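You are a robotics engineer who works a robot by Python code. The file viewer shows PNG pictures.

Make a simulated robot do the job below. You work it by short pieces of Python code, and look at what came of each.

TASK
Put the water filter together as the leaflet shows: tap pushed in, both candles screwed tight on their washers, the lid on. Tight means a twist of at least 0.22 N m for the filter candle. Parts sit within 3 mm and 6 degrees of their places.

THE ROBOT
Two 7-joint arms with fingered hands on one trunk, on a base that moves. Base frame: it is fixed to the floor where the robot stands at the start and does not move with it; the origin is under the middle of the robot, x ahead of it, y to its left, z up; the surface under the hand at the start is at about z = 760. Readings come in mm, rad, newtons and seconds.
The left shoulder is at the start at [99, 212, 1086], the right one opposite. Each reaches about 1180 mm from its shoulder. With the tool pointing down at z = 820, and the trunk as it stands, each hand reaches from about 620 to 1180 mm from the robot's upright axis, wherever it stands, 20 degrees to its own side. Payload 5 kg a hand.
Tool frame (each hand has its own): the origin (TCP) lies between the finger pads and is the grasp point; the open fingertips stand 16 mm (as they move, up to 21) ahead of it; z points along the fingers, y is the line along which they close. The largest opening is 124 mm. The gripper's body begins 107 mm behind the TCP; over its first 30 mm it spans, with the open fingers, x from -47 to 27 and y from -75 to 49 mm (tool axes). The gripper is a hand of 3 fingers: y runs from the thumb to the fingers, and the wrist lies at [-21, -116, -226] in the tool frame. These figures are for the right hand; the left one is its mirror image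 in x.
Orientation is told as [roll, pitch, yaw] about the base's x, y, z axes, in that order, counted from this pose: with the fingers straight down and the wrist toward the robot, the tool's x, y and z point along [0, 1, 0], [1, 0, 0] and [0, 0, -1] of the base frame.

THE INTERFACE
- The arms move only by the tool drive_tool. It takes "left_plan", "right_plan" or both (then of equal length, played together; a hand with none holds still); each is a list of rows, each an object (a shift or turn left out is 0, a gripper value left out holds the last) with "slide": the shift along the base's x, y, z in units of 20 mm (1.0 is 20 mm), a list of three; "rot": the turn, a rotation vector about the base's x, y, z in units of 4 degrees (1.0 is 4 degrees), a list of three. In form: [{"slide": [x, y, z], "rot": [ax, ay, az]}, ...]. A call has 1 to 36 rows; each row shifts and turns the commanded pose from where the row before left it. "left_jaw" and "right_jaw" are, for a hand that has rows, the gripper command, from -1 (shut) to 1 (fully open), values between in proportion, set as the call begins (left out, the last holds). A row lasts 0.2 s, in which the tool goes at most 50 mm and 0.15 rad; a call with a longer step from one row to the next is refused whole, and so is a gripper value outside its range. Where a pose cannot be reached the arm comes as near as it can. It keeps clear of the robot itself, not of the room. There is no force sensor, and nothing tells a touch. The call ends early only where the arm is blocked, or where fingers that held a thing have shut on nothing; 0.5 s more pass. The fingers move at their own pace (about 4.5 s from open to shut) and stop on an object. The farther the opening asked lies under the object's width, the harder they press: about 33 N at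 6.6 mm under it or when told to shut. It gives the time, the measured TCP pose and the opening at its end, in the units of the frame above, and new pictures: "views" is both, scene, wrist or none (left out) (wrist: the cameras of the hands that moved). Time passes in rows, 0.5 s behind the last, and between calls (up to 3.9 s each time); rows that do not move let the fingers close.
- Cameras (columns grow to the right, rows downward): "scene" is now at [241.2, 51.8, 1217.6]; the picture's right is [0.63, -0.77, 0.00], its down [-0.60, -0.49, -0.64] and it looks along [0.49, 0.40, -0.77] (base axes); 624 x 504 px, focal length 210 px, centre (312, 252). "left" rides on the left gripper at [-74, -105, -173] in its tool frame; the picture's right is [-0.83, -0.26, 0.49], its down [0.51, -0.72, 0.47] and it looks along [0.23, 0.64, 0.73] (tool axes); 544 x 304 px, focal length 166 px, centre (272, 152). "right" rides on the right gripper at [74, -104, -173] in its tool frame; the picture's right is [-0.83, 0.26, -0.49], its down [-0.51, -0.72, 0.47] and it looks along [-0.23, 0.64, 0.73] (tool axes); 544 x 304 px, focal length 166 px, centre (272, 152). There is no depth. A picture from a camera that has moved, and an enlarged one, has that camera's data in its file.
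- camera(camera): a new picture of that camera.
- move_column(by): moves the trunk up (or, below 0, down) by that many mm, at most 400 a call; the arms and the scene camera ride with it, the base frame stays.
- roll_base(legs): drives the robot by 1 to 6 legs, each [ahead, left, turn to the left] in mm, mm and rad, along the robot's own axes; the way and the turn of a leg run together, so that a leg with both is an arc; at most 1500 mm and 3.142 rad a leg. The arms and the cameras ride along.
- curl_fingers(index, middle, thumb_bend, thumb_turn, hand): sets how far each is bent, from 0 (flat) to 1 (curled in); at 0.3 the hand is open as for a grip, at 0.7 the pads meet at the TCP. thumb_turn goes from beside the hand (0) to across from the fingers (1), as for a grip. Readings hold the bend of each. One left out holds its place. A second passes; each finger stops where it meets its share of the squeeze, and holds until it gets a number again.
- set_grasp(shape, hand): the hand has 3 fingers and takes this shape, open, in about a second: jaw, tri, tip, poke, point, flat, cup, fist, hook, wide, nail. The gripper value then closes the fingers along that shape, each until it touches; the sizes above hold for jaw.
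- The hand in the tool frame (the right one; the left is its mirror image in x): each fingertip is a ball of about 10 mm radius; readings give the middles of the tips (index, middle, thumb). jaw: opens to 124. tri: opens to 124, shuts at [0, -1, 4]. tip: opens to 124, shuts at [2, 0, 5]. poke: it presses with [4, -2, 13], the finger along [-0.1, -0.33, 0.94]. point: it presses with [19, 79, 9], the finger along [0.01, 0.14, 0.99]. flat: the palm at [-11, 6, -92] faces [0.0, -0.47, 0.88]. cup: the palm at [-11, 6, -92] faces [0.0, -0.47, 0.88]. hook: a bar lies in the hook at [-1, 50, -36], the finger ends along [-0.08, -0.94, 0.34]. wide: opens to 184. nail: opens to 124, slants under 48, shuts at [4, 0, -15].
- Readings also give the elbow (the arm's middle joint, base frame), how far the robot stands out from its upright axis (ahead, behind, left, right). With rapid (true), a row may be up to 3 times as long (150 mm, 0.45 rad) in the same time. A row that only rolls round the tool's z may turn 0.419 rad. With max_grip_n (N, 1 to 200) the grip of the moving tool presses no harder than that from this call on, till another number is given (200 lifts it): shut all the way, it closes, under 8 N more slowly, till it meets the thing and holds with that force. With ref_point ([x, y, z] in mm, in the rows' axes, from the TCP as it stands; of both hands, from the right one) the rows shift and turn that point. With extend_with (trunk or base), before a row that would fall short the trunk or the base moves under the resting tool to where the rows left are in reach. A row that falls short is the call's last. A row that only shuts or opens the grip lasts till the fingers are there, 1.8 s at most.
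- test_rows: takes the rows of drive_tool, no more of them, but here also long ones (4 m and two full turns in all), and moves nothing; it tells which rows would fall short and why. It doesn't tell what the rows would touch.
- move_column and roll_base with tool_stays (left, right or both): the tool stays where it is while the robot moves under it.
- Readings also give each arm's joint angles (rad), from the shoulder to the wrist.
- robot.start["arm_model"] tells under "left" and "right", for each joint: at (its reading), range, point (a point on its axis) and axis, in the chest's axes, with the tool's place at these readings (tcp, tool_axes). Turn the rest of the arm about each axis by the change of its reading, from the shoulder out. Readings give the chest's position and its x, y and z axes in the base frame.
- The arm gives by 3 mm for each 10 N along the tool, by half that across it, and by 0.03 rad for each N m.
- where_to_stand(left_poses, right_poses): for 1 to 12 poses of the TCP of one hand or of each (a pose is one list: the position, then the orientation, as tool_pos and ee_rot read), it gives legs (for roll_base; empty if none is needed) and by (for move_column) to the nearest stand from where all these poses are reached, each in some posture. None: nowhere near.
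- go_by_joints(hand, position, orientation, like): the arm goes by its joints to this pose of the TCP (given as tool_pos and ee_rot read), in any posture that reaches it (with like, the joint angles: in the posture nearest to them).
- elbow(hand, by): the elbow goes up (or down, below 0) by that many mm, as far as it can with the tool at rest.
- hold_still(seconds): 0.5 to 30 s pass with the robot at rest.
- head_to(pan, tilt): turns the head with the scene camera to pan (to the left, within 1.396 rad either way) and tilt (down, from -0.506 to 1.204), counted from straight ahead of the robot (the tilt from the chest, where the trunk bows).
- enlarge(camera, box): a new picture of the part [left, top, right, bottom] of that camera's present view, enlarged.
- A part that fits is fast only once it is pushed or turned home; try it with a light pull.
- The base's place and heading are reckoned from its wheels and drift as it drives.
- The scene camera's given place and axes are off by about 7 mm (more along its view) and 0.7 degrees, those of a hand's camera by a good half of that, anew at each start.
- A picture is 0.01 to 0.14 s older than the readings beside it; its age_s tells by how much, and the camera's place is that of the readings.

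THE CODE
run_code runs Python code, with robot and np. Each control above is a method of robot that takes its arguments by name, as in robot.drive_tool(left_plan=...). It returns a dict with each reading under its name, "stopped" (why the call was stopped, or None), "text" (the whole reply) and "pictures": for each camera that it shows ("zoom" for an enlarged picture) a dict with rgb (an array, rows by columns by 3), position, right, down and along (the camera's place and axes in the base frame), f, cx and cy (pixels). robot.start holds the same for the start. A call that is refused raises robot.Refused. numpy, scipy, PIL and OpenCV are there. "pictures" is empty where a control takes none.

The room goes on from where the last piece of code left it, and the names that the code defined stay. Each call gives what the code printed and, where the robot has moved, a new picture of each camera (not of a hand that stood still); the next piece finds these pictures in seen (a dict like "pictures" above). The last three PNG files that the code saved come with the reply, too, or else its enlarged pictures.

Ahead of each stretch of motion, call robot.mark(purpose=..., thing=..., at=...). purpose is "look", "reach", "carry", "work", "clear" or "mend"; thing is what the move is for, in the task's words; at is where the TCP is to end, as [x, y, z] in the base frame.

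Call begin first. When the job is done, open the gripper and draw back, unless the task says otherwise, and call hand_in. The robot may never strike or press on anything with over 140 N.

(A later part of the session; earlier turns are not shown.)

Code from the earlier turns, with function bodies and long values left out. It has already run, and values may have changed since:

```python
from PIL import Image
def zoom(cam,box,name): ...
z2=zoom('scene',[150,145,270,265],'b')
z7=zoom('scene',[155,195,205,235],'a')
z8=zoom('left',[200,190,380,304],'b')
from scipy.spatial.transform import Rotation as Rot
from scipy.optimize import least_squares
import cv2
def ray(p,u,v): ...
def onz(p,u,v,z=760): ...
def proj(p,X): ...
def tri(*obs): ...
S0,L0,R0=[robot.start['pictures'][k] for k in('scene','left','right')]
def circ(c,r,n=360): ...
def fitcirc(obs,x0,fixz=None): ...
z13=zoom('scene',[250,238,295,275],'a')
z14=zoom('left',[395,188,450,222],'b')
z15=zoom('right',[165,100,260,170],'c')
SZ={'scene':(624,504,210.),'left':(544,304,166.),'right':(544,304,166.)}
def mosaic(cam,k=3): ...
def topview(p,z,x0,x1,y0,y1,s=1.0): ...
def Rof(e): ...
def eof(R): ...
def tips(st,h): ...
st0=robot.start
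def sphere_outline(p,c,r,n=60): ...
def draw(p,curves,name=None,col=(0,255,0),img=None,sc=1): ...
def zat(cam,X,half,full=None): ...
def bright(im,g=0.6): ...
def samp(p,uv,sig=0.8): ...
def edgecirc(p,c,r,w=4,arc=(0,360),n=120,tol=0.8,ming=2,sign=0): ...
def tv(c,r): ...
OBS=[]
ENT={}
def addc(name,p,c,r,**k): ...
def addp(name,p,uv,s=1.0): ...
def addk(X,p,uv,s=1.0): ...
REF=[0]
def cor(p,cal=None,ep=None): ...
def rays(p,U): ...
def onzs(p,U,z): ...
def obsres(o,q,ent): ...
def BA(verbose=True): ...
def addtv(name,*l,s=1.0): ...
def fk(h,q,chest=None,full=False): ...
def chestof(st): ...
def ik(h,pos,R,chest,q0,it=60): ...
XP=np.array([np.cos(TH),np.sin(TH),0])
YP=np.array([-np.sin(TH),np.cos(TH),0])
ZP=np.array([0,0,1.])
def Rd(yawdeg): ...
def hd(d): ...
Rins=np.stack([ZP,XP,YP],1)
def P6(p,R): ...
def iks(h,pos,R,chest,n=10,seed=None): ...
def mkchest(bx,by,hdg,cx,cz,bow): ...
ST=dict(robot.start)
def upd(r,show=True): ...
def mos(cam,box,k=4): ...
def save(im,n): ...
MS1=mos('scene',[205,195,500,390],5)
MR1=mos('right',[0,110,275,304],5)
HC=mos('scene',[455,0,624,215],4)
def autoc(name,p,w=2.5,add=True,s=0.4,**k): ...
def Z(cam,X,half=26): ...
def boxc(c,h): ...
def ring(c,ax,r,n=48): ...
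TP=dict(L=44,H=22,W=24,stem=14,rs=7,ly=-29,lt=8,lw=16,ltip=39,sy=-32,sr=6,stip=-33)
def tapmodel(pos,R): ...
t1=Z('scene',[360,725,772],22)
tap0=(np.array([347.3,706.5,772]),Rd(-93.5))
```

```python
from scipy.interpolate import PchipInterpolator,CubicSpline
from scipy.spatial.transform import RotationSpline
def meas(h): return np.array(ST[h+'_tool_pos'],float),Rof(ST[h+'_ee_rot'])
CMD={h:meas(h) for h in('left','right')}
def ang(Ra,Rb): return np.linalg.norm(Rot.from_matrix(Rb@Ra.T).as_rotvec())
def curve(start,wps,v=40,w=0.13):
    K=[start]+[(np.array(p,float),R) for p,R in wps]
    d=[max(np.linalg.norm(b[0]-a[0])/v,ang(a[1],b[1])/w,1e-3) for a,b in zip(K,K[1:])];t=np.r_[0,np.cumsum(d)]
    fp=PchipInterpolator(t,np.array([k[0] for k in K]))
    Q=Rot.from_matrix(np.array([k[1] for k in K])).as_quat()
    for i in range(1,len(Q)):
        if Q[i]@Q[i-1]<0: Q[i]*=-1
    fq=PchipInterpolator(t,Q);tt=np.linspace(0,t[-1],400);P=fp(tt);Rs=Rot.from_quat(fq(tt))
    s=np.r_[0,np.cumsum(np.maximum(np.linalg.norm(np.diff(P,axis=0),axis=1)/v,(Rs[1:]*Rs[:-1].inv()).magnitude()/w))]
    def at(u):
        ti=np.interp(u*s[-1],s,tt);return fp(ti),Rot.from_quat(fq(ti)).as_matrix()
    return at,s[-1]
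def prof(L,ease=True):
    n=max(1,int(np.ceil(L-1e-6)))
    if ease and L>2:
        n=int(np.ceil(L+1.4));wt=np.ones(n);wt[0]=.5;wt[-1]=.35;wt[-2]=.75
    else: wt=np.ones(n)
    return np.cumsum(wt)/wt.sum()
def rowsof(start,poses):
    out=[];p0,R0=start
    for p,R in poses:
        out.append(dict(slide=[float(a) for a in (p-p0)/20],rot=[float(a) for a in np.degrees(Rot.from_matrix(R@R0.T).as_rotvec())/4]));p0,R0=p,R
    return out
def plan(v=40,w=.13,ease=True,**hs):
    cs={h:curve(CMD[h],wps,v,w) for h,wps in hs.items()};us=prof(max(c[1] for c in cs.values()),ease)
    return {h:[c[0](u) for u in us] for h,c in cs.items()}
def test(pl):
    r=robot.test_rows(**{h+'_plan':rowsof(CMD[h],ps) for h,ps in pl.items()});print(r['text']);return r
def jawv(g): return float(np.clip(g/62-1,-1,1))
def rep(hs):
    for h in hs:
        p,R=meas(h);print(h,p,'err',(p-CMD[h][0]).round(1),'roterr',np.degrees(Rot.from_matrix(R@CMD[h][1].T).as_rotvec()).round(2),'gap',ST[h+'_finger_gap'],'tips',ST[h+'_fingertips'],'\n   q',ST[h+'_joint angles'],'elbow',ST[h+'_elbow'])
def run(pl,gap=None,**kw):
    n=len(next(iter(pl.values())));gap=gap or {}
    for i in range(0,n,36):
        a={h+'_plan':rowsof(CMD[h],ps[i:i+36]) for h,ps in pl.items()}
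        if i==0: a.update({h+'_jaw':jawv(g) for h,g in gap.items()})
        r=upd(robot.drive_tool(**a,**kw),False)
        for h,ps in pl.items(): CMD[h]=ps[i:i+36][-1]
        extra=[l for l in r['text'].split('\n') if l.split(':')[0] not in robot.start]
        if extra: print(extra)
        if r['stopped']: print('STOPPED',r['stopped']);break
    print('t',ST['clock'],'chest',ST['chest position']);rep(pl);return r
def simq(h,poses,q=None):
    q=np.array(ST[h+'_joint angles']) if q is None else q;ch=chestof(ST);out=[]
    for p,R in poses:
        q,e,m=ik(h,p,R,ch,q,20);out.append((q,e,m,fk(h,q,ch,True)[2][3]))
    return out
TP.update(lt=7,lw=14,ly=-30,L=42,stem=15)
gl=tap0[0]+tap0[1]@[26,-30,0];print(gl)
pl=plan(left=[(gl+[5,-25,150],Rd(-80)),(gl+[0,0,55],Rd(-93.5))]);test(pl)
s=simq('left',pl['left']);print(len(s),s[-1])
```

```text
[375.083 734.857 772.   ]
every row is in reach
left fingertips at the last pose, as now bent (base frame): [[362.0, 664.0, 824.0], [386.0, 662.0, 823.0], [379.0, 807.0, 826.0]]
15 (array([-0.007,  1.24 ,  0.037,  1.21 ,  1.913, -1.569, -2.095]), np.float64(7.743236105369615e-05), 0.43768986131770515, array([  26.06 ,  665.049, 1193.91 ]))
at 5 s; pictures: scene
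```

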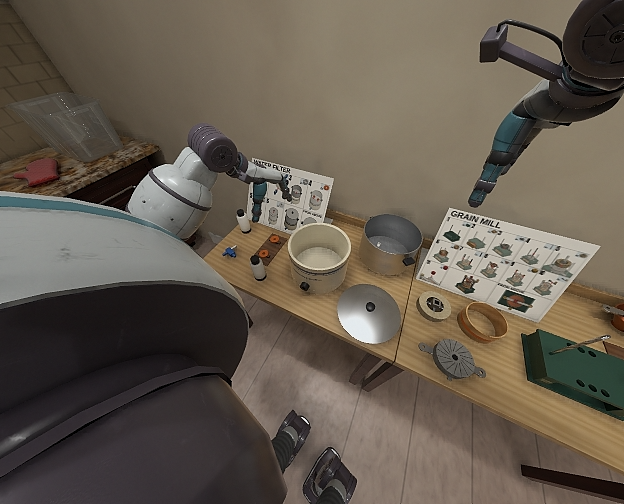

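```python
SOCK=ENT['sock'].copy();gi=SOCK-30*XP+[0,0,26]
def slerp(Ra,Rb,u): return Rot.from_rotvec(Rot.from_matrix(Rb@Ra.T).as_rotvec()*u).as_matrix()@Ra
Rp=Rd(-93.5)
wps=[(gl+[-10,-5,90],Rp),(np.array([255,560,930]),slerp(Rp,Rins,.45)),(gi-75*XP+[0,10,20],slerp(Rp,Rins,.95)),(gi-35*XP,Rins)]
at,L=curve((gl,Rp),wps);ps=[at(u) for u in np.linspace(0,1,16)]+[(gi,Rins)]
test({'left':pl['left'][::2]+ps})
for (p,R),a in zip(ps,simq('left',ps,s[-1][0])): print(p.round(),a[0].round(2),round(a[1],3),round(a[2],2),a[3].round(),'wrist',(p+R@[21,-116,-226]).round(),'cam',(p+R@[-74,-105,-173]).round())
```

```text
left hand would fall short: row 17, 18, 19, 20, 21, 22, 23, 24, 25 (row 17: joint 4 at its end (1 is at the shoulder); short by 4.0 mm and 0.017 rad; another posture of the arm reaches the last pose; with extend_with the robot looks for a place from which the rows are in reach)
left fingertips at the last pose, as now bent (base frame): [[441.0, 346.0, 837.0], [441.0, 347.0, 862.0], [302.0, 309.0, 846.0]]
[375. 735. 772.] [ 0.12  1.17 -0.09  1.11  1.86 -1.55 -2.16] 0.0 0.45 [  42.  652. 1160.] wrist [403. 849. 998.] cam [308. 844. 945.]
[371. 733. 826.] [-0.04  1.26  0.03  1.22  1.95 -1.54 -2.1 ] 0.0 0.47 [  24.  668. 1203.] wrist [ 399.  848. 1052.] cam [304. 843. 999.]
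[357. 723. 876.] [-0.38  1.3   0.37  1.37  1.99 -1.52 -2.03] 0.0 0.49 [ -11.  676. 1238.] wrist [ 380.  835. 1104.] cam [ 285.  829. 1050.]
[329. 695. 899.] [-0.62  1.12  0.74  1.65  1.8  -1.45 -1.83] 0.0 0.54 [ -96.  653. 1208.] wrist [ 321.  783. 1138.] cam [ 232.  773. 1075.]
[307. 669. 911.] [-0.63  0.93  0.86  1.87  1.6  -1.42 -1.68] 0.0 0.52 [-158.  612. 1163.] wrist [ 269.  729. 1156.] cam [ 188.  716. 1084.]
[287. 642. 919.] [-0.64  0.77  0.91  2.07  1.41 -1.37 -1.56] 0.0 0.44 [-205.  566. 1127.] wrist [ 224.  670. 1164.] cam [ 150.  658. 1084.]
[271. 614. 925.] [-0.63  0.62  0.92  2.24  1.21 -1.33 -1.46] 0.0 0.27 [-241.  513. 1093.] wrist [ 185.  608. 1165.] cam [ 120.  597. 1078.]
[259. 584. 929.] [-0.61  0.47  0.88  2.39  0.97 -1.28 -1.37] 0.0 0.12 [-267.  452. 1060.] wrist [ 154.  543. 1158.] cam [  99.  534. 1064.]
[255. 548. 930.] [-0.57  0.3   0.79  2.51  0.68 -1.24 -1.3 ] 0.015 0.0 [-277.  379. 1021.] wrist [ 138.  471. 1143.] cam [  91.  467. 1044.]
[257. 503. 926.] [-0.55  0.13  0.61  2.51  0.31 -1.16 -1.23] 0.221 0.0 [-285.  294.  998.] wrist [ 132.  391. 1119.] cam [  95.  393. 1016.]
[260. 455. 919.] [-0.57 -0.01  0.36  2.51 -0.14 -1.03 -1.08] 0.286 0.0 [-294.  221.  996.] wrist [ 134.  311. 1087.] cam [105. 320. 982.]
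[266. 409. 910.] [-0.58 -0.06  0.1   2.51 -0.67 -0.95 -0.8 ] 0.158 0.0 [-294.  186.  997.] wrist [ 144.  234. 1050.] cam [123. 252. 944.]
[274. 367. 898.] [-0.54 -0.07 -0.1   2.47 -1.14 -0.99 -0.49] 0.0 0.04 [-281.  173.  987.] wrist [ 162.  166. 1008.] cam [147. 193. 903.]
[284. 334. 885.] [-0.47 -0.07 -0.23  2.33 -1.46 -1.13 -0.25] 0.0 0.19 [-252.  171.  964.] wrist [187. 112. 963.] cam [178. 148. 860.]
[298. 317. 868.] [-0.36 -0.04 -0.29  2.16 -1.65 -1.31 -0.09] 0.0 0.35 [-209.  181.  936.] wrist [221.  78. 914.] cam [217. 124. 815.]
[340. 316. 845.] [-0.2  -0.03 -0.3   1.98 -1.72 -1.43  0.01] 0.0 0.37 [-143.  187.  904.] wrist [282.  69. 866.] cam [280. 123. 771.]
[374. 325. 845.] [-0.13 -0.01 -0.29  1.94 -1.68 -1.44 -0.02] 0.0 0.39 [-109.  198.  892.] wrist [316.  77. 866.] cam [314. 131. 771.]
at 5 s; pictures: scene
```

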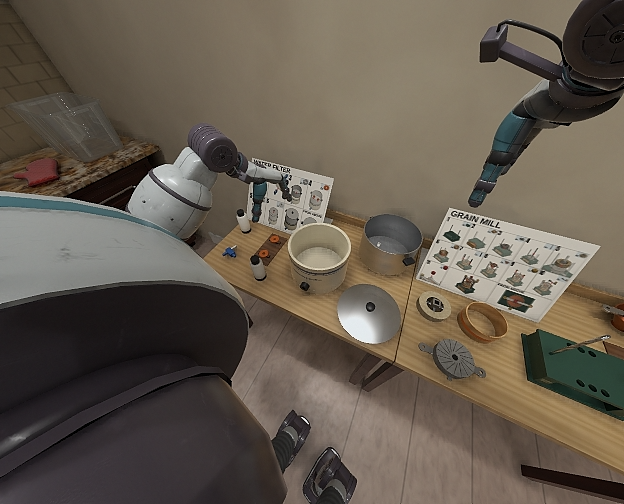

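```python
def handballs(h,gap):
    g=gap/2+10;B=[([2,g,4],11),([-16,g,4],11),([0,-g,3],11),([0,-g-6-max(0,(45-g))*.25,-22],15),([0,-0.5*g-28,-55],15),([0,-.25*g-36,-85],19),([0,-50,-112],22),
      ([8,g*.85+14,-18],13),([-18,g*.85+14,-18],13),([12,g*.6+30,-45],14),([-20,g*.6+30,-45],14),([14,g*.2+30,-85],16),([-22,g*.2+30,-85],16),([-8,0,-118],34),([-12,-45,-142],36),([-18,-82,-178],38),([-21,-116,-226],48),([77,-112,-182],24),([40,-102,-185],14)]
    P=np.array([b[0] for b in B],float)
    if h=='left': P[:,0]*=-1
    return P,np.array([b[1] for b in B])
def dcyl(P,c,r,z0,z1,ri=0):
    d=np.hypot(P[:,0]-c[0],P[:,1]-c[1]);a=np.maximum(d-r,ri-d) if ri else d-r;b=np.maximum(P[:,2]-z1,z0-P[:,2])
    return np.where((a<0)&(b<0),np.maximum(a,b),np.hypot(np.maximum(a,0),np.maximum(b,0)))
def dleaf(P):
    a=P@XP;y=P@YP;t=np.clip(((a-740)*142+(P[:,2]-760)*265)/(142**2+265**2),0,1);d=np.hypot(a-740-142*t,P[:,2]-760-265*t)
    return np.minimum(np.hypot(d,np.maximum(0,np.maximum(285-y,y-705))),np.hypot(d,np.maximum(0,y+155)))
WORLD=dict(crock=lambda P:dcyl(P,ENT['crock'],116,760,929),cA=lambda P:dcyl(P,ENT['cA'],24,760,882),cB=lambda P:dcyl(P,ENT['cB'],24,760,882),
 lid=lambda P:np.minimum(dcyl(P,ENT['lid'],115,760,785),dcyl(P,ENT['lid'],16,760,820)),pot=lambda P:dcyl(P,ENT['pot0'],113.5,760,910,110.5),
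 table=lambda P:np.hypot(np.maximum(0,390-P@XP),np.maximum(0,P[:,2]-760)),wall=lambda P:945-P@XP,leaf=dleaf)
def clear(h,poses,gap,extra=None):
    B,r=handballs(h,gap)
    if extra: B=np.vstack([B,[e[0] for e in extra]]);r=np.r_[r,[e[1] for e in extra]]
    out={}
    for n,f in WORLD.items():
        D=np.array([f(B@R.T+p)-r for p,R in poses]);i=np.unravel_index(D.argmin(),D.shape)
        if D.min()<60: out[n]=(round(float(D.min())),'row',int(i[0]),'ball',int(i[1]))
    print(h,'clearance',out)
tapx=[([-26,10,5],22),([-55,0,5],8),([-26,40,5],8)]
wps=[(gl+[0,-8,100],slerp(Rp,Rins,.05)),(np.array([372,550,968]),slerp(Rp,Rins,.5)),(np.array([335,390,915]),slerp(Rp,Rins,.87)),(gi-38*XP,Rins)]
at,L=curve((gl,Rp),wps);ps=[at(u) for u in np.linspace(0,1,22)]+[(gi,Rins)]
test({'left':pl['left'][::2]+ps});clear('left',ps,8,tapx)
for (p,R),a in list(zip(ps,simq('left',ps,s[-1][0])))[::2]: print(p.round(),a[0].round(2),round(a[1],3),round(a[2],2),a[3].round(),'wrist',(p+R@[21,-116,-226]).round())
```

```text
left hand would fall short: row 22, 23, 24, 25, 26, 27, 28, 29, 30, 31 (row 22: joint 4 at its end (1 is at the shoulder); short by 21.0 mm and 0.105 rad; another posture of the arm reaches the last pose; with extend_with the robot looks for a place from which the rows are in reach)
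left fingertips at the last pose, as now bent (base frame): [[441.0, 346.0, 837.0], [442.0, 347.0, 862.0], [303.0, 309.0, 846.0]]
left clearance {'crock': (0, 'row', 22, 'ball', 21), 'cA': (33, 'row', 13, 'ball', 20), 'cB': (48, 'row', 0, 'ball', 14), 'lid': (41, 'row', 22, 'ball', 13), 'table': (-15, 'row', 0, 'ball', 19)}
[375. 735. 772.] [ 0.12  1.17 -0.09  1.11  1.86 -1.55 -2.16] 0.0 0.45 [  42.  652. 1160.] wrist [403. 849. 998.]
[375. 731. 846.] [-0.2   1.29  0.18  1.31  1.96 -1.47 -2.04] 0.0 0.54 [   6.  673. 1221.] wrist [ 391.  837. 1077.]
[375. 707. 906.] [-0.49  1.15  0.65  1.61  1.76 -1.41 -1.78] 0.0 0.59 [ -66.  658. 1203.] wrist [ 355.  784. 1148.]
[374. 667. 935.] [-0.51  0.99  0.79  1.9   1.49 -1.35 -1.52] 0.0 0.61 [-119.  625. 1157.] wrist [ 317.  703. 1181.]
[374. 624. 954.] [-0.5   0.86  0.8   2.15  1.19 -1.29 -1.27] 0.0 0.37 [-151.  591. 1118.] wrist [ 285.  613. 1193.]
[373. 578. 966.] [-0.47  0.75  0.7   2.36  0.81 -1.28 -1.02] 0.0 0.16 [-166.  555. 1079.] wrist [ 261.  519. 1187.]
[370. 531. 967.] [-0.4   0.64  0.5   2.5   0.35 -1.32 -0.82] 0.0 0.01 [-168.  512. 1032.] wrist [ 246.  424. 1162.]
[358. 487. 958.] [-0.34  0.45  0.25  2.51 -0.18 -1.34 -0.74] 0.099 0.0 [-177.  426.  975.] wrist [ 232.  335. 1119.]
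[344. 444. 941.] [-0.34  0.22  0.03  2.51 -0.72 -1.25 -0.65] 0.001 0.0 [-193.  319.  940.] wrist [ 227.  252. 1062.]
[335. 395. 918.] [-0.32  0.09 -0.15  2.37 -1.22 -1.23 -0.4 ] 0.0 0.15 [-193.  248.  927.] wrist [238. 173. 996.]
[336. 340. 872.] [-0.25  0.03 -0.28  2.12 -1.59 -1.38 -0.11] 0.0 0.39 [-163.  215.  912.] wrist [265.  98. 910.]
[374. 325. 845.] [-0.12  0.01 -0.3   1.94 -1.66 -1.46 -0.02] 0.0 0.41 [-107.  206.  892.] wrist [316.  77. 866.]
at 5 s; pictures: scene
```

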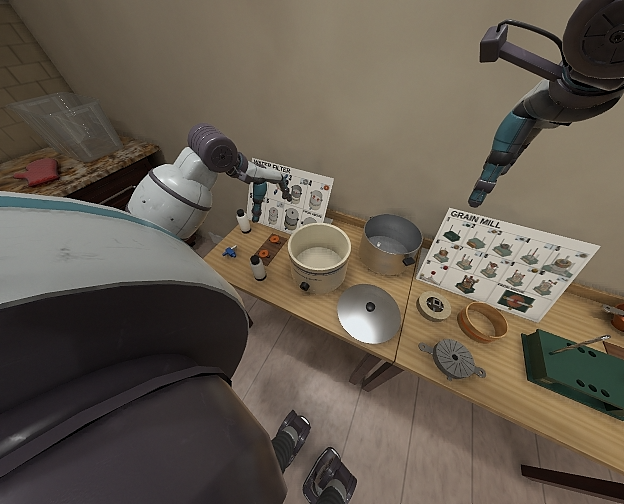

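```python
def rv(ax,deg): return Rot.from_rotvec(np.array(ax,float)/np.linalg.norm(ax)*np.radians(deg)).as_matrix()
def Rtap(a,b): return rv(ZP,-3.5+17.6*b)@rv([0,1,0],-90*b)@rv([1,0,0],90*a)@Rd(-90)
print(ang(Rtap(1,1),Rins))
def tapcarry(gl,gi): return [(gl+[0,-8,100],Rtap(.06,0)),(np.array([370,550,965]),Rtap(.55,.08)),(np.array([345,410,925]),Rtap(.92,.5)),(gi-38*XP,Rins)]
at,L=curve((gl,Rp),tapcarry(gl,gi));ps=[at(u) for u in np.linspace(0,1,22)]+[(gi,Rins)]
test({'left':pl['left'][::2]+ps});clear('left',ps[:-1],8,tapx)
for (p,R),a in list(zip(ps,simq('left',ps,s[-1][0])))[::2]: print(p.round(),a[0].round(2),round(a[1],3),round(a[2],2),a[3].round(),'wrist',(p+R@[21,-116,-226]).round())
```

```text
1.9142593258931432e-16
every row is in reach
left fingertips at the last pose, as now bent (base frame): [[441.0, 346.0, 837.0], [441.0, 347.0, 862.0], [302.0, 309.0, 846.0]]
left clearance {'crock': (16, 'row', 15, 'ball', 10), 'cA': (33, 'row', 10, 'ball', 21), 'cB': (48, 'row', 0, 'ball', 14), 'lid': (53, 'row', 21, 'ball', 13), 'table': (-15, 'row', 0, 'ball', 19)}
[375. 735. 772.] [ 0.12  1.17 -0.09  1.11  1.86 -1.55 -2.16] 0.0 0.45 [  42.  652. 1160.] wrist [403. 849. 998.]
[375. 730. 856.] [-0.2   1.32  0.16  1.33  1.95 -1.48 -2.03] 0.0 0.53 [  13.  677. 1235.] wrist [ 402.  829. 1090.]
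[374. 685. 918.] [-0.52  1.25  0.61  1.72  1.65 -1.46 -1.71] 0.0 0.54 [ -41.  672. 1236.] wrist [ 393.  726. 1169.]
[373. 621. 949.] [-0.54  1.2   0.64  2.05  1.32 -1.48 -1.38] 0.0 0.46 [ -58.  666. 1224.] wrist [ 378.  594. 1202.]
[370. 554. 965.] [-0.51  1.3   0.47  2.3   0.99 -1.5  -0.99] 0.0 0.21 [ -24.  678. 1249.] wrist [ 359.  462. 1202.]
[364. 501. 960.] [-0.54  1.88  0.08  2.44  0.72 -1.29 -0.18] 0.0 0.07 [ 157.  667. 1434.] wrist [ 330.  358. 1168.]
[355. 463. 948.] [-0.91  2.24  0.24  2.48  0.58 -1.5   0.43] 0.0 0.03 [ 317.  583. 1445.] wrist [ 303.  282. 1120.]
[348. 427. 933.] [-1.15  2.49  0.33  2.44  0.64 -1.77  0.87] 0.0 0.0 [ 416.  492. 1391.] wrist [ 284.  220. 1067.]
[343. 390. 914.] [-1.15  2.57  0.42  2.37  0.77 -2.01  1.22] 0.334 0.0 [ 436.  460. 1395.] wrist [ 273.  165. 1012.]
[339. 356. 889.] [-1.15  2.57  0.44  2.26  0.96 -2.01  1.61] 0.567 0.0 [ 437.  460. 1396.] wrist [271. 119. 951.]
[337. 328. 860.] [-1.15  2.57  0.46  2.14  1.17 -2.01  1.98] 0.82 0.0 [ 437.  459. 1396.] wrist [276.  82. 893.]
[374. 325. 845.] [-1.15  2.57  0.46  2.04  1.19 -2.01  2.04] 0.878 0.0 [ 437.  459. 1396.] wrist [316.  77. 866.]
at 5 s; pictures: scene
```

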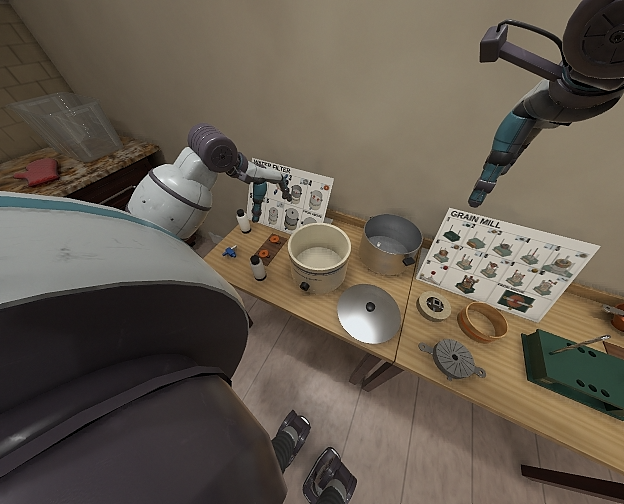

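```python
robot.mark(purpose='reach',thing='tap',at=[float(v) for v in gl])
r=upd(robot.set_grasp(shape='tip',hand='left'),False);print(ST['left_fingertips'],ST['left_bend'])
r=run(pl,gap={'left':40})
ML2=mos('left',[190,60,460,304],4);t2=Z('scene',gl+[0,0,25],34)
save(draw(cor(ML2),tapmodel(*tap0)+[sphere_outline(cor(ML2),c,9) for c in tips(ST,'left')]),'a');save(draw(cor(t2),[sphere_outline(cor(t2),c,9) for c in tips(ST,'left')]),'b')
```

```text
[[-0.3, 66.7, 4.2], [12.9, -3.6, -54.8], [-0.4, -72.5, 1.9]] [0.32, 0.92, 0.3, 0.97]
["left joints allow a turn about the tool's z of: [1.222, -6.283]"]
t 9.0 chest [9.1, -0.8, 1356.0]
left [374.5 732.9 830.5] err [-0.6 -2.   3.5] roterr [-0.45  0.08  0.16] gap 38.1 tips [[-1.5, 29.3, 4.6], [13.7, -4.0, -56.4], [0.1, -30.7, 4.2]] 
   q [0.033, 1.091, 0.236, 1.216, 1.702, -1.735, -2.051] elbow [16.7, 641.8, 1135.6]
at 9 s; pictures: scene, left, a.png, b.png
```

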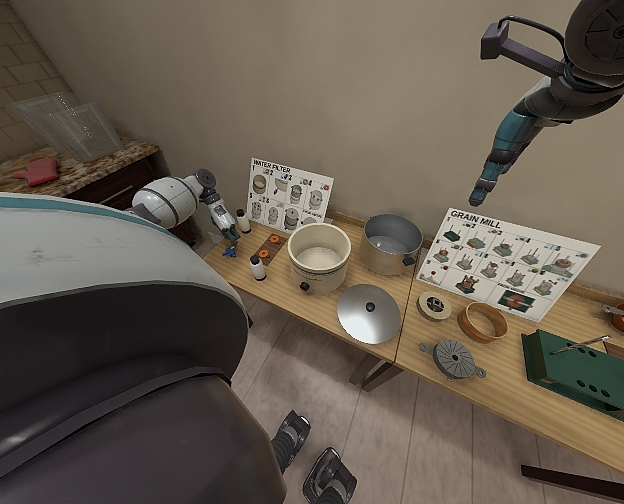

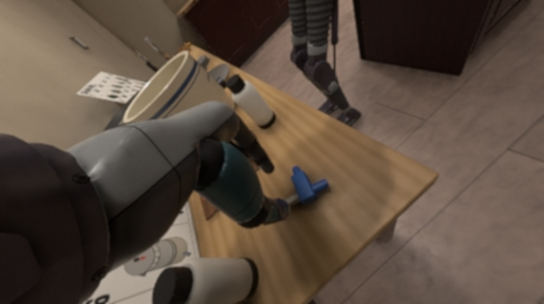

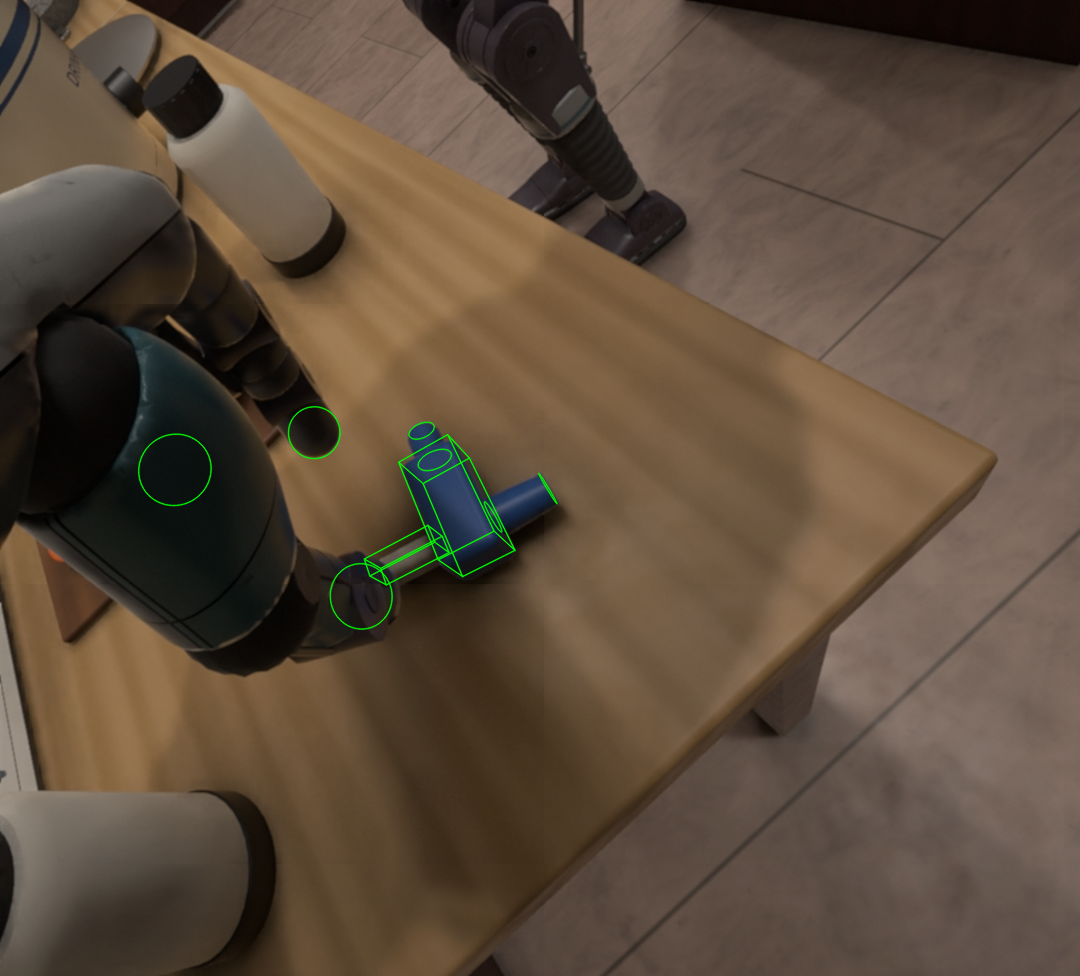

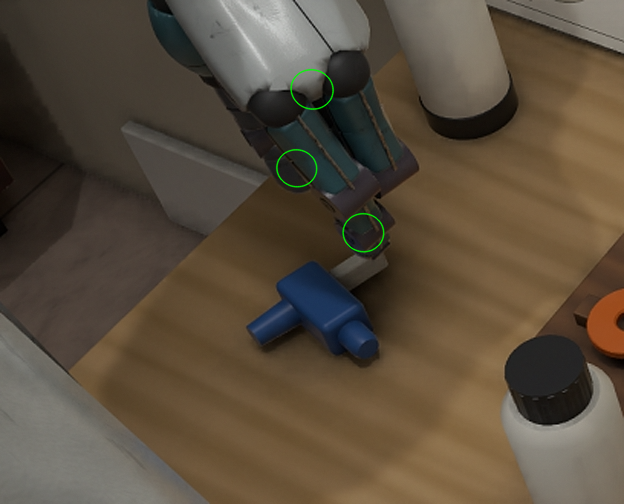

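```python
r=robot.camera(camera='left');print(r['text']);print(r.keys());pp=r['pictures']['left']
def camT(p): return np.array(p['position']),np.stack([p['right'],p['down'],p['along']],1)
MNT={}
for h,p in(('left',L0),('right',R0)):
    c,Rc=camT(p);Rt=Rof(st0[h+'_ee_rot']);MNT[h]=(Rt.T@(c-st0[h+'_tool_pos']),Rt.T@Rc)
def toolfrom(p,h=None):
    h=h or p['cam'];c,Rc=camT(p);Rt=Rot.from_matrix(Rc@MNT[h][1].T).as_matrix();return c-Rt@MNT[h][0],Rt
p,R=toolfrom(pp,'left');print(p,eof(R),CMD['left'][0],MNT)
t3=Z('left',tap0[0]+[5,20,0],45)
save(np.vstack([cv2.resize(bright(t3['rgb']),None,fx=2,fy=2,interpolation=cv2.INTER_CUBIC),bright(draw(cor(t3),tapmodel(*tap0),sc=2))]),'a')
```

```text
taken
dict_keys(['stopped', 'text', 'taken', 'pictures'])
[374.68  732.458 829.404] [-0.001 -0.006 -1.631] [375.083 734.857 827.   ] {'left': (array([ -74.404, -104.172, -172.992]), array([[-0.83 ,  0.507,  0.233],
       [-0.26 , -0.721,  0.642],
       [ 0.493,  0.473,  0.73 ]])), 'right': (array([  74.255, -104.9  , -172.449]), array([[-0.831, -0.506, -0.232],
       [ 0.261, -0.723,  0.64 ],
       [-0.491,  0.471,  0.733]]))}
at 9 s; pictures: a.png
```

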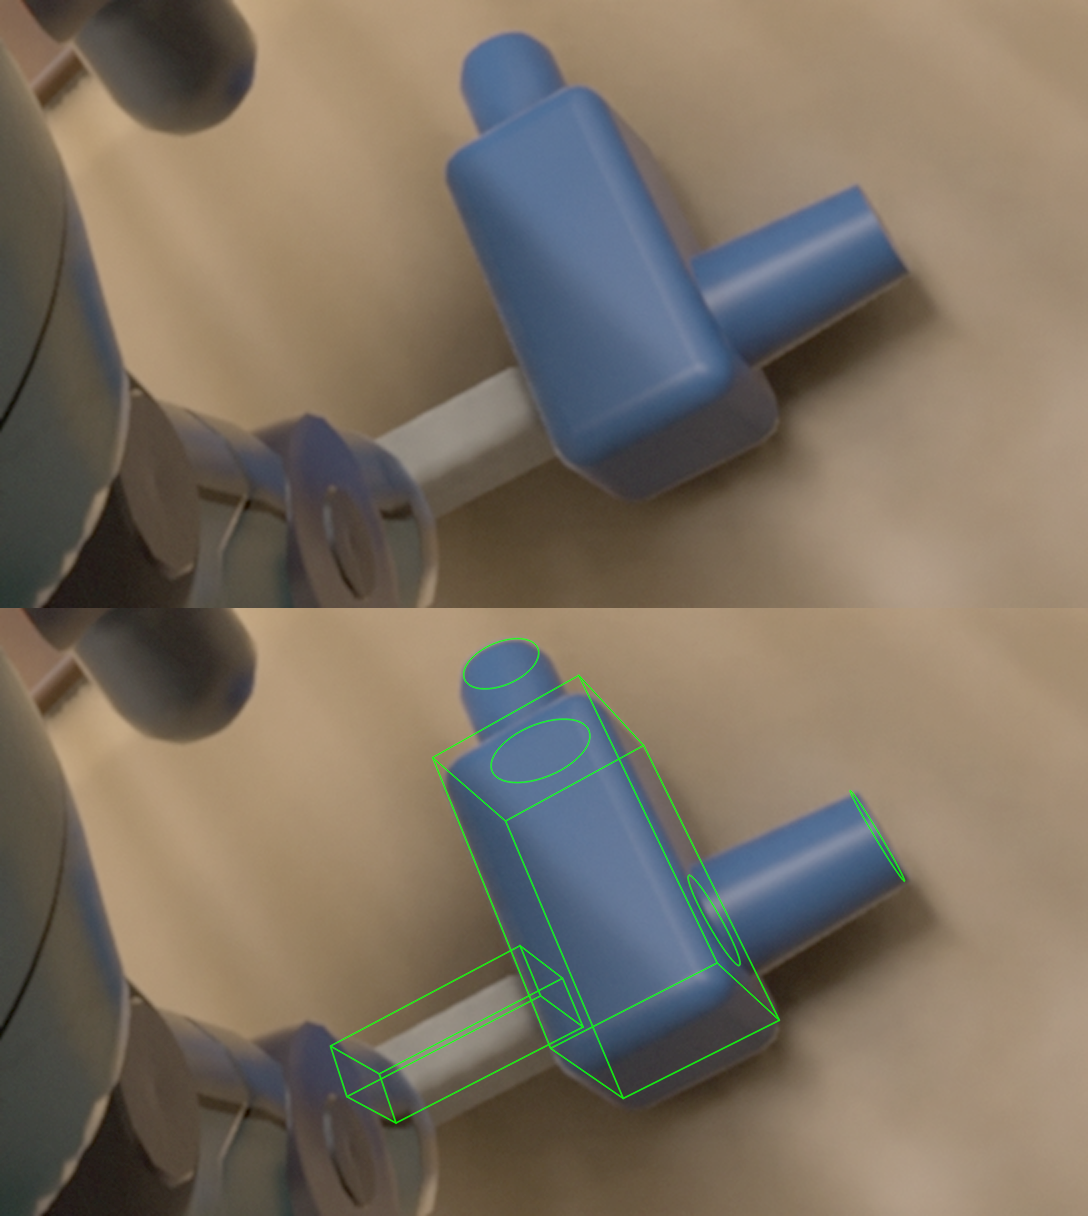

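```python
TP.update(lt=7,lw=12,ly=-32,L=43,stem=15)
gl=tap0[0]+tap0[1]@[26,-32,-4.5];print(gl)
r=run(plan(v=20,left=[(gl+[0,0.5,0],Rp)]),gap={'left':26})
def now(h):
    p=robot.camera(camera=h)['pictures'][h];a=toolfrom(p,h);print(h,'settled',a[0].round(1),'err',(a[0]-CMD[h][0]).round(1),np.degrees(Rot.from_matrix(a[1]@CMD[h][1].T).as_rotvec()).round(2));return a
t3=Z('left',gl,50);t2=Z('scene',gl,26)
def up2(im,k=2): return cv2.resize(im,None,fx=k,fy=k,interpolation=cv2.INTER_CUBIC)
save(bright(draw(cor(t3),tapmodel(*tap0),sc=2)),'a');save(bright(draw(cor(t2),tapmodel(*tap0))),'b');now('left')
```

```text
[375.205 736.853 776.5  ]
["left joints allow a turn about the tool's z of: [1.222, -6.283]"]
t 10.3 chest [9.0, -0.8, 1356.0]
left [374.4 738.3 777.7] err [-0.8  0.9  1.2] roterr [-0.51  0.09  0.16] gap 25.3 tips [[-2.6, 22.9, 5.1], [13.3, -4.2, -57.5], [0.1, -22.9, 4.1]] 
   q [0.127, 1.044, 0.141, 1.103, 1.644, -1.709, -2.131] elbow [38.4, 626.2, 1111.1]
left settled [374.8 738.3 777.1] err [-0.4  1.   0.6] [-0.36  0.11  0.14]
at 10 s; pictures: scene, left, a.png, b.png
```

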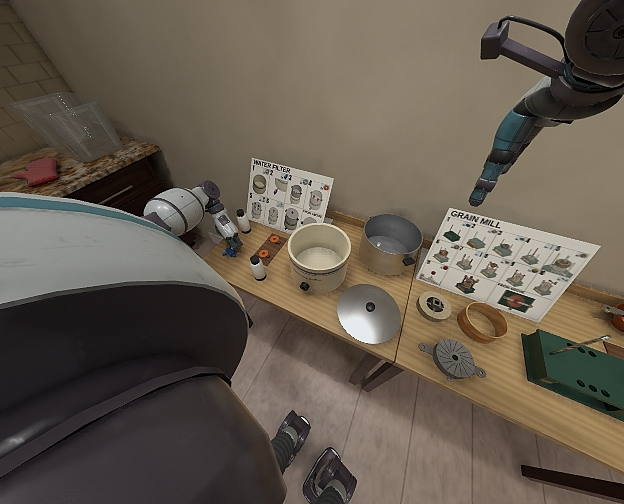

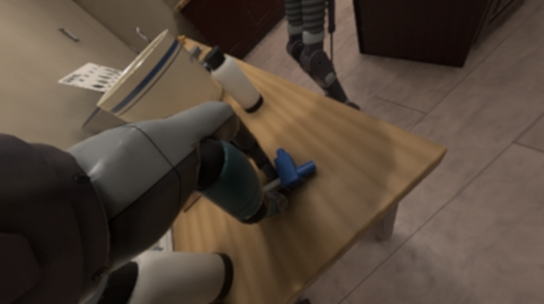

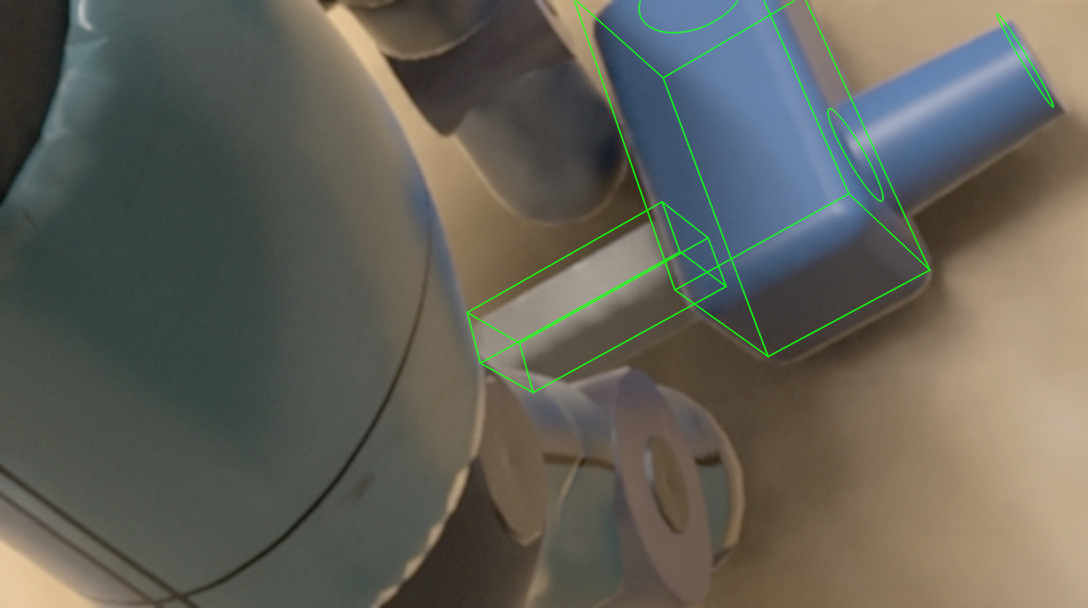

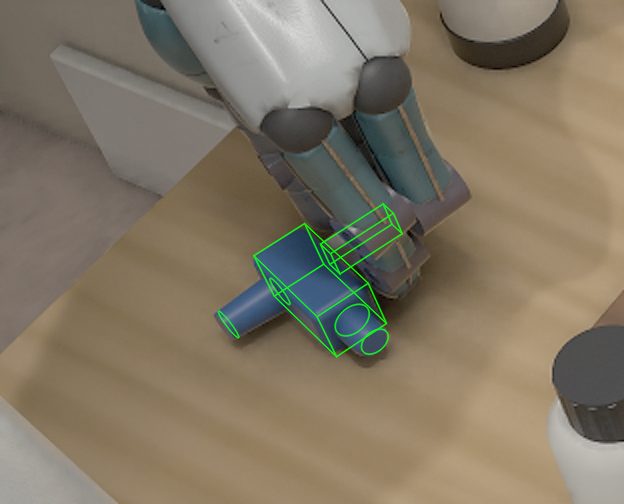

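```python
def grip(h,g,force=None,n=1,d=(0,0,0)):
    p,R=CMD[h];kw={} if force is None else dict(max_grip_n=force);p=p+np.array(d,float)
    return run({h:[(p,R)]*(n+(1 if np.any(d) else 0))},gap={h:g},**kw)
r=grip('left',0,25,d=(0,0,-1.5))
t3=Z('left',gl+[-15,-10,0],55);t2=Z('scene',gl,26)
save(bright(draw(cor(t3),tapmodel(*tap0),sc=2)),'a');save(bright(draw(cor(t2),tapmodel(*tap0))),'b');now('left');print(ST['left_bend'])
```

```text
["left joints allow a turn about the tool's z of: [1.222, -6.283]"]
t 11.1 chest [8.9, -1.0, 1356.0]
left [371.4 737.2 776.8] err [-3.8 -0.2  1.8] roterr [-0.17  0.01  0.17] gap 7.0 tips [[-3.5, 14.8, 5.6], [13.3, -4.2, -57.5], [0.1, -14.2, 3.5]] 
   q [0.12, 1.044, 0.143, 1.108, 1.642, -1.705, -2.129] elbow [36.9, 628.2, 1112.1]
left settled [375.  737.  775.9] err [-0.2 -0.3  0.9] [-0.22  0.17  0.1 ]
[0.66, 0.93, 0.68, 1.0]
at 11 s; pictures: scene, left, a.png, b.png
```

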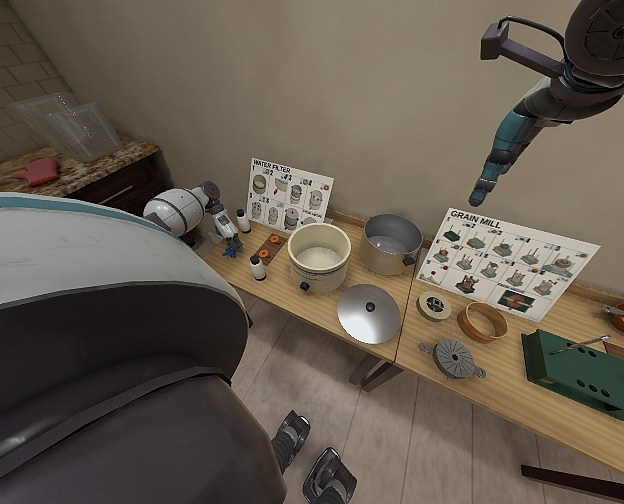

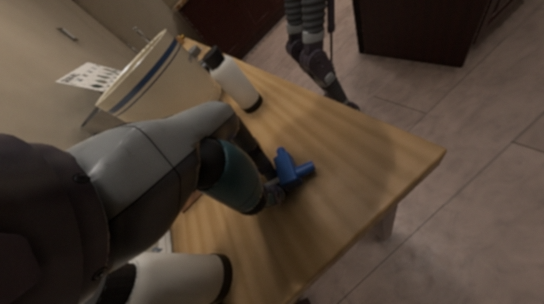

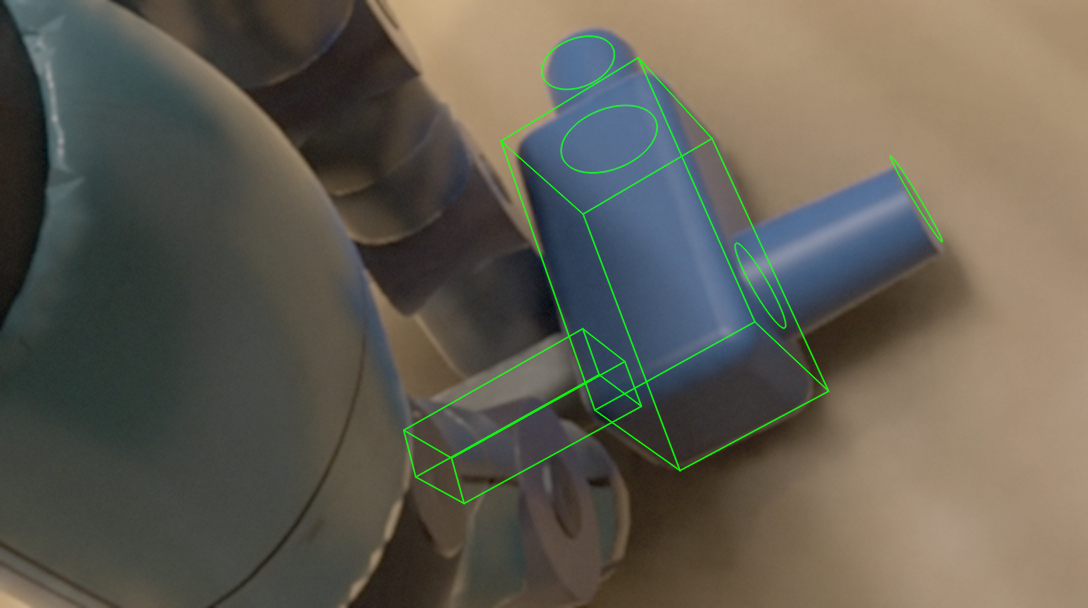

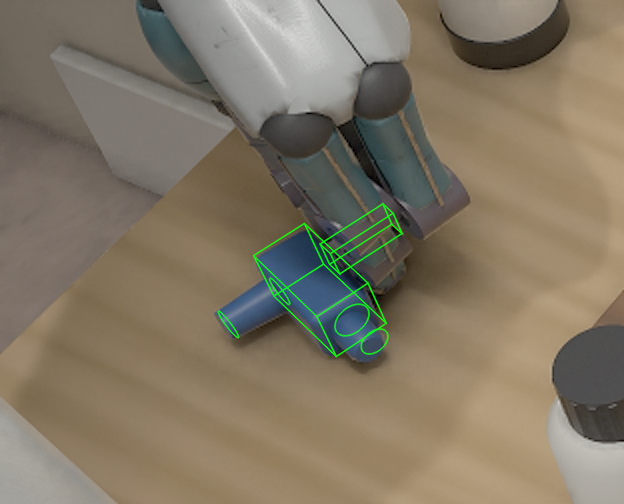

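```python
gi=SOCK-32*XP+[0,0,26]-4*YP
robot.mark(purpose='carry',thing='tap',at=[float(v) for v in gi])
wps=tapcarry(gl,gi)
r=run(plan(v=30,left=wps[:1]))
def held(h,rel,pose=None):
    p,R=pose or now(h);return p+R@rel[0],R@rel[1]
rel=(np.array([-27,32,4.]),rv([0,0,1],2))
T=held('left',rel);t3=Z('left',T[0]+T[1]@[5,-18,0],55);t2=Z('scene',T[0],28)
save(bright(draw(cor(t3),tapmodel(*T),sc=2)),'a');save(bright(draw(cor(t2),tapmodel(*T))),'b')
```

```text
["left joints allow a turn about the tool's z of: [1.396, -6.283]"]
t 12.8 chest [8.5, -0.8, 1356.8]
left [374.8 726.8 876.3] err [-0.4 -2.1 -0.2] roterr [-0.06  0.12  0.12] gap 4.2 tips [[-2.7, 11.1, 5.4], [13.2, -3.0, -70.3], [2.6, -9.7, 2.3]] 
   q [-0.105, 1.134, 0.363, 1.386, 1.681, -1.7, -1.937] elbow [-4.9, 649.1, 1161.4]
left settled [376.9 727.2 875.5] err [ 1.7 -1.7 -1. ] [0.1  0.17 0.04]
at 13 s; pictures: scene, left, a.png, b.png
```

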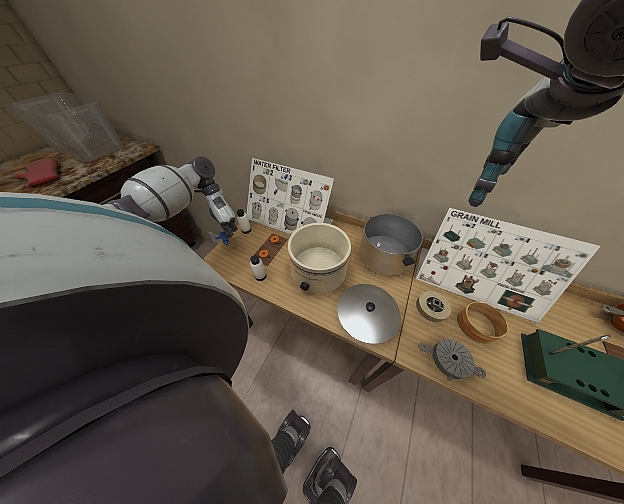

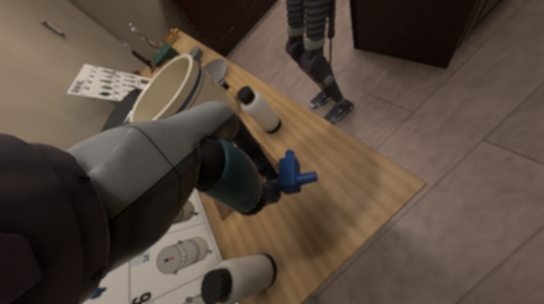

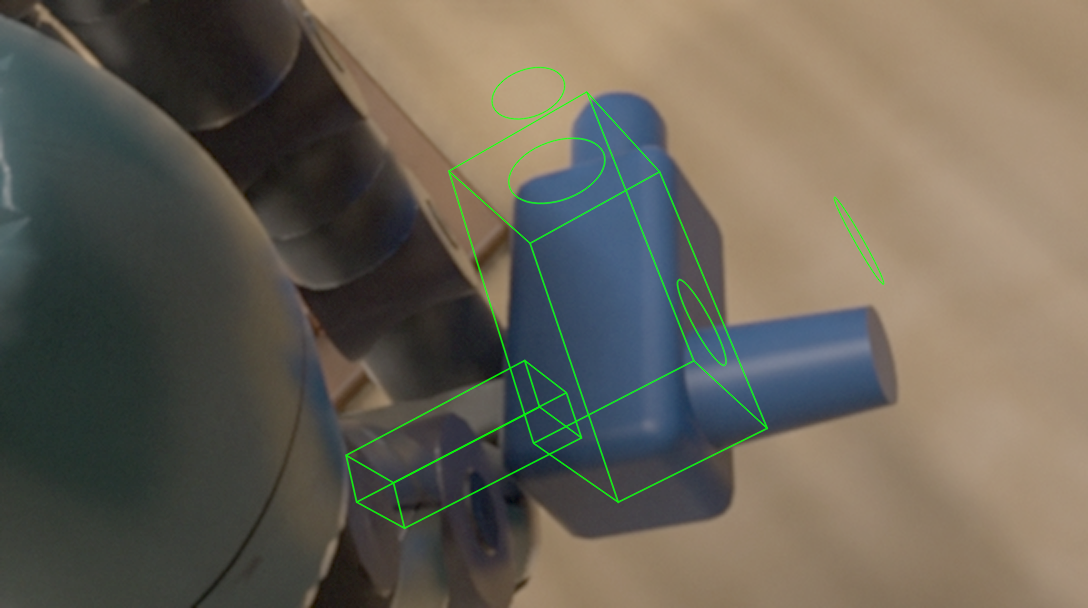

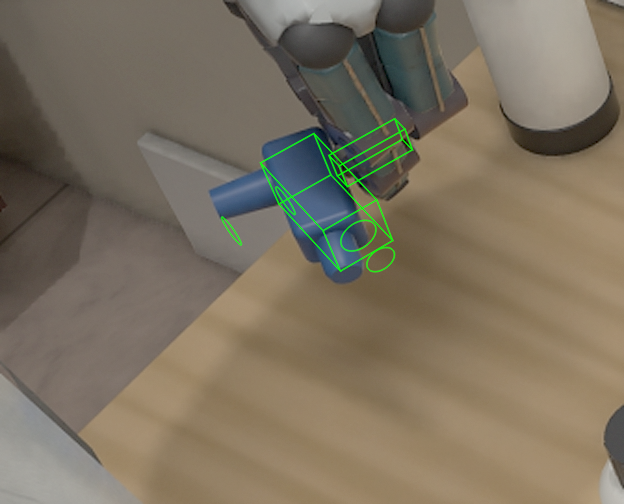

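```python
from skimage import measure as _m
```

```text
Traceback (most recent call last):
  File "code26", line 2, in <module>
    from skimage import measure as _m
ModuleNotFoundError: No module named 'skimage'
at 13 s; pictures: none, as the robot has not moved
```

```python
def contour(p,score,thr,near=None,step=3,minarea=60,allc=False):
    s=cv2.GaussianBlur(score.astype(np.float32),(0,0),0.9);s=cv2.resize(s,None,fx=2,fy=2,interpolation=cv2.INTER_LINEAR)
    m=(s>thr).astype(np.uint8)
    if near is not None:
        mm=np.zeros_like(m);cv2.fillConvexPoly(mm,cv2.convexHull((near*2).astype(np.int32)),1);m&=mm
    cs,_=cv2.findContours(m,cv2.RETR_LIST if allc else cv2.RETR_EXTERNAL,cv2.CHAIN_APPROX_NONE)
    U=np.vstack([c[:,0] for c in cs if cv2.contourArea(c)>minarea*4]).astype(float);U=(U+.5)/2
    H,W=score.shape;U=U[(U[:,0]>2)&(U[:,0]<W-2)&(U[:,1]>2)&(U[:,1]<H-2)]
    return U[np.linspace(0,len(U)-1,min(len(U),160)).astype(int)]
def region(q,c,r): return proj(q,sphere_outline(q,np.array(c,float),r))
def bluec(p,c,thr=0.1):
    a=p['rgb'].astype(float);return contour(p,(a[...,2]-a[...,0])/(a[...,2]+a[...,0]+10),thr,region(cor(p),c,55))
def rbox(P,c,h,r):
    q=abs(P-c)-(np.array(h)-r);return np.linalg.norm(np.maximum(q,0),axis=-1)+np.minimum(q.max(-1),0)-r
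def tapsdf(P,D):
    L,H,W,stem,rs,sy,sr,stip,rr=D
    a=rbox(P,[0,-L/2,0],[H/2,L/2,W/2],rr)
    rad=np.hypot(P[...,0],P[...,2]);b=np.maximum.reduce([rad-rs,P[...,1]-stem,-5-P[...,1],(rad-(rs-1.5)-(stem-P[...,1])*.4)*.93])
    rad=np.hypot(P[...,1]-sy,P[...,2]);c=np.maximum.reduce([rad-sr-(P[...,0]-stip)*.04,stip-P[...,0],P[...,0]])
    return np.minimum(np.minimum(a,b),c)
def silres(q,U,pos,R,sdf,span=50):
    d=rays(q,U)@R;o=(q['position']-pos)@R;t0=-(d@o);ts=t0[:,None]+np.linspace(-span,span,51)
    v=sdf(o+d[:,None]*ts[...,None]);t1=ts[np.arange(len(d)),v.argmin(1)];ts=t1[:,None]+np.linspace(-span/25,span/25,21)
    return sdf(o+d[:,None]*ts[...,None]).min(1)
views=[(cor(p),bluec(p,[348,725,772])) for p in(z7,t1,ML2)]
def f(x):
    R=Rd(x[3]);return np.concatenate([silres(q,U,x[:3]+(x[13:16] if i==2 else 0),R,lambda P:tapsdf(P,x[4:13])) for i,(q,U) in enumerate(views)]+[x[13:16]*.5])
s_=least_squares(f,np.r_[tap0[0],-93.5,43,22,24,15,7,-32,6,-33,3,0,0,0],loss='cauchy',f_scale=.4,diff_step=None);print(s_.x,np.median(abs(s_.fun)));TD=s_.x[4:13]
TP.update(zip(['L','H','W','stem','rs','sy','sr','stip'],TD))
def fittap(pl_,ps_,T,thr=.15):
    V=[(cor(p),bluec(p,T[0]+T[1]@[-5,-18,0],thr)) for p in(pl_,ps_)]
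    def f(x):
        R=T[1]@Rot.from_rotvec(x[3:6]/50).as_matrix();return np.concatenate([silres(q,U,T[0]+x[:3]+(x[6:9] if i else 0),R,lambda P:tapsdf(P,TD)+x[9]) for i,(q,U) in enumerate(V)]+[x[6:9]*.4])
    x=np.zeros(10)
    for fs in(3,1,.3): s=least_squares(f,x,loss='cauchy',f_scale=fs);x=s.x
    print('tap fit med',np.median(abs(s.fun)).round(2),'scene offset',x[6:].round(1));return T[0]+x[:3],T[1]@Rot.from_rotvec(x[3:6]/50).as_matrix()
pose=now('left');Rr=rv([0,0,1],15)@rv([1,0,0],8);T=held('left',(Rr@[-27,32,0]+[0,0,4],Rr),pose)
T=fittap(t3,t2,T);rel=(pose[1].T@(T[0]-pose[0]),pose[1].T@T[1]);print(rel[0],np.degrees(Rot.from_matrix(rel[1]).as_rotvec()),'pinch in tap',rel[1].T@(np.array([0,.7,3.9])-rel[0]))
save(bright(draw(cor(t3),tapmodel(*T),sc=2)),'a');save(bright(draw(cor(t2),tapmodel(*T))),'b')
```

```text
[346.899 708.033 771.316 -93.465  43.782  22.391  22.847  16.526   6.438
 -31.964   5.633 -33.561   2.872   1.415  -3.279  -3.5  ] 0.21648494999503187
left settled [376.9 727.2 875.5] err [ 1.7 -1.7 -1. ] [0.1  0.17 0.04]
tap fit med 1.13 scene offset [ -6.4 -22.9  -0.4   0.6]
[-34.024  16.518  -4.976] [16.542  7.191 19.449] pinch in tap [ 25.727 -22.154  18.275]
at 13 s; pictures: a.png, b.png
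```

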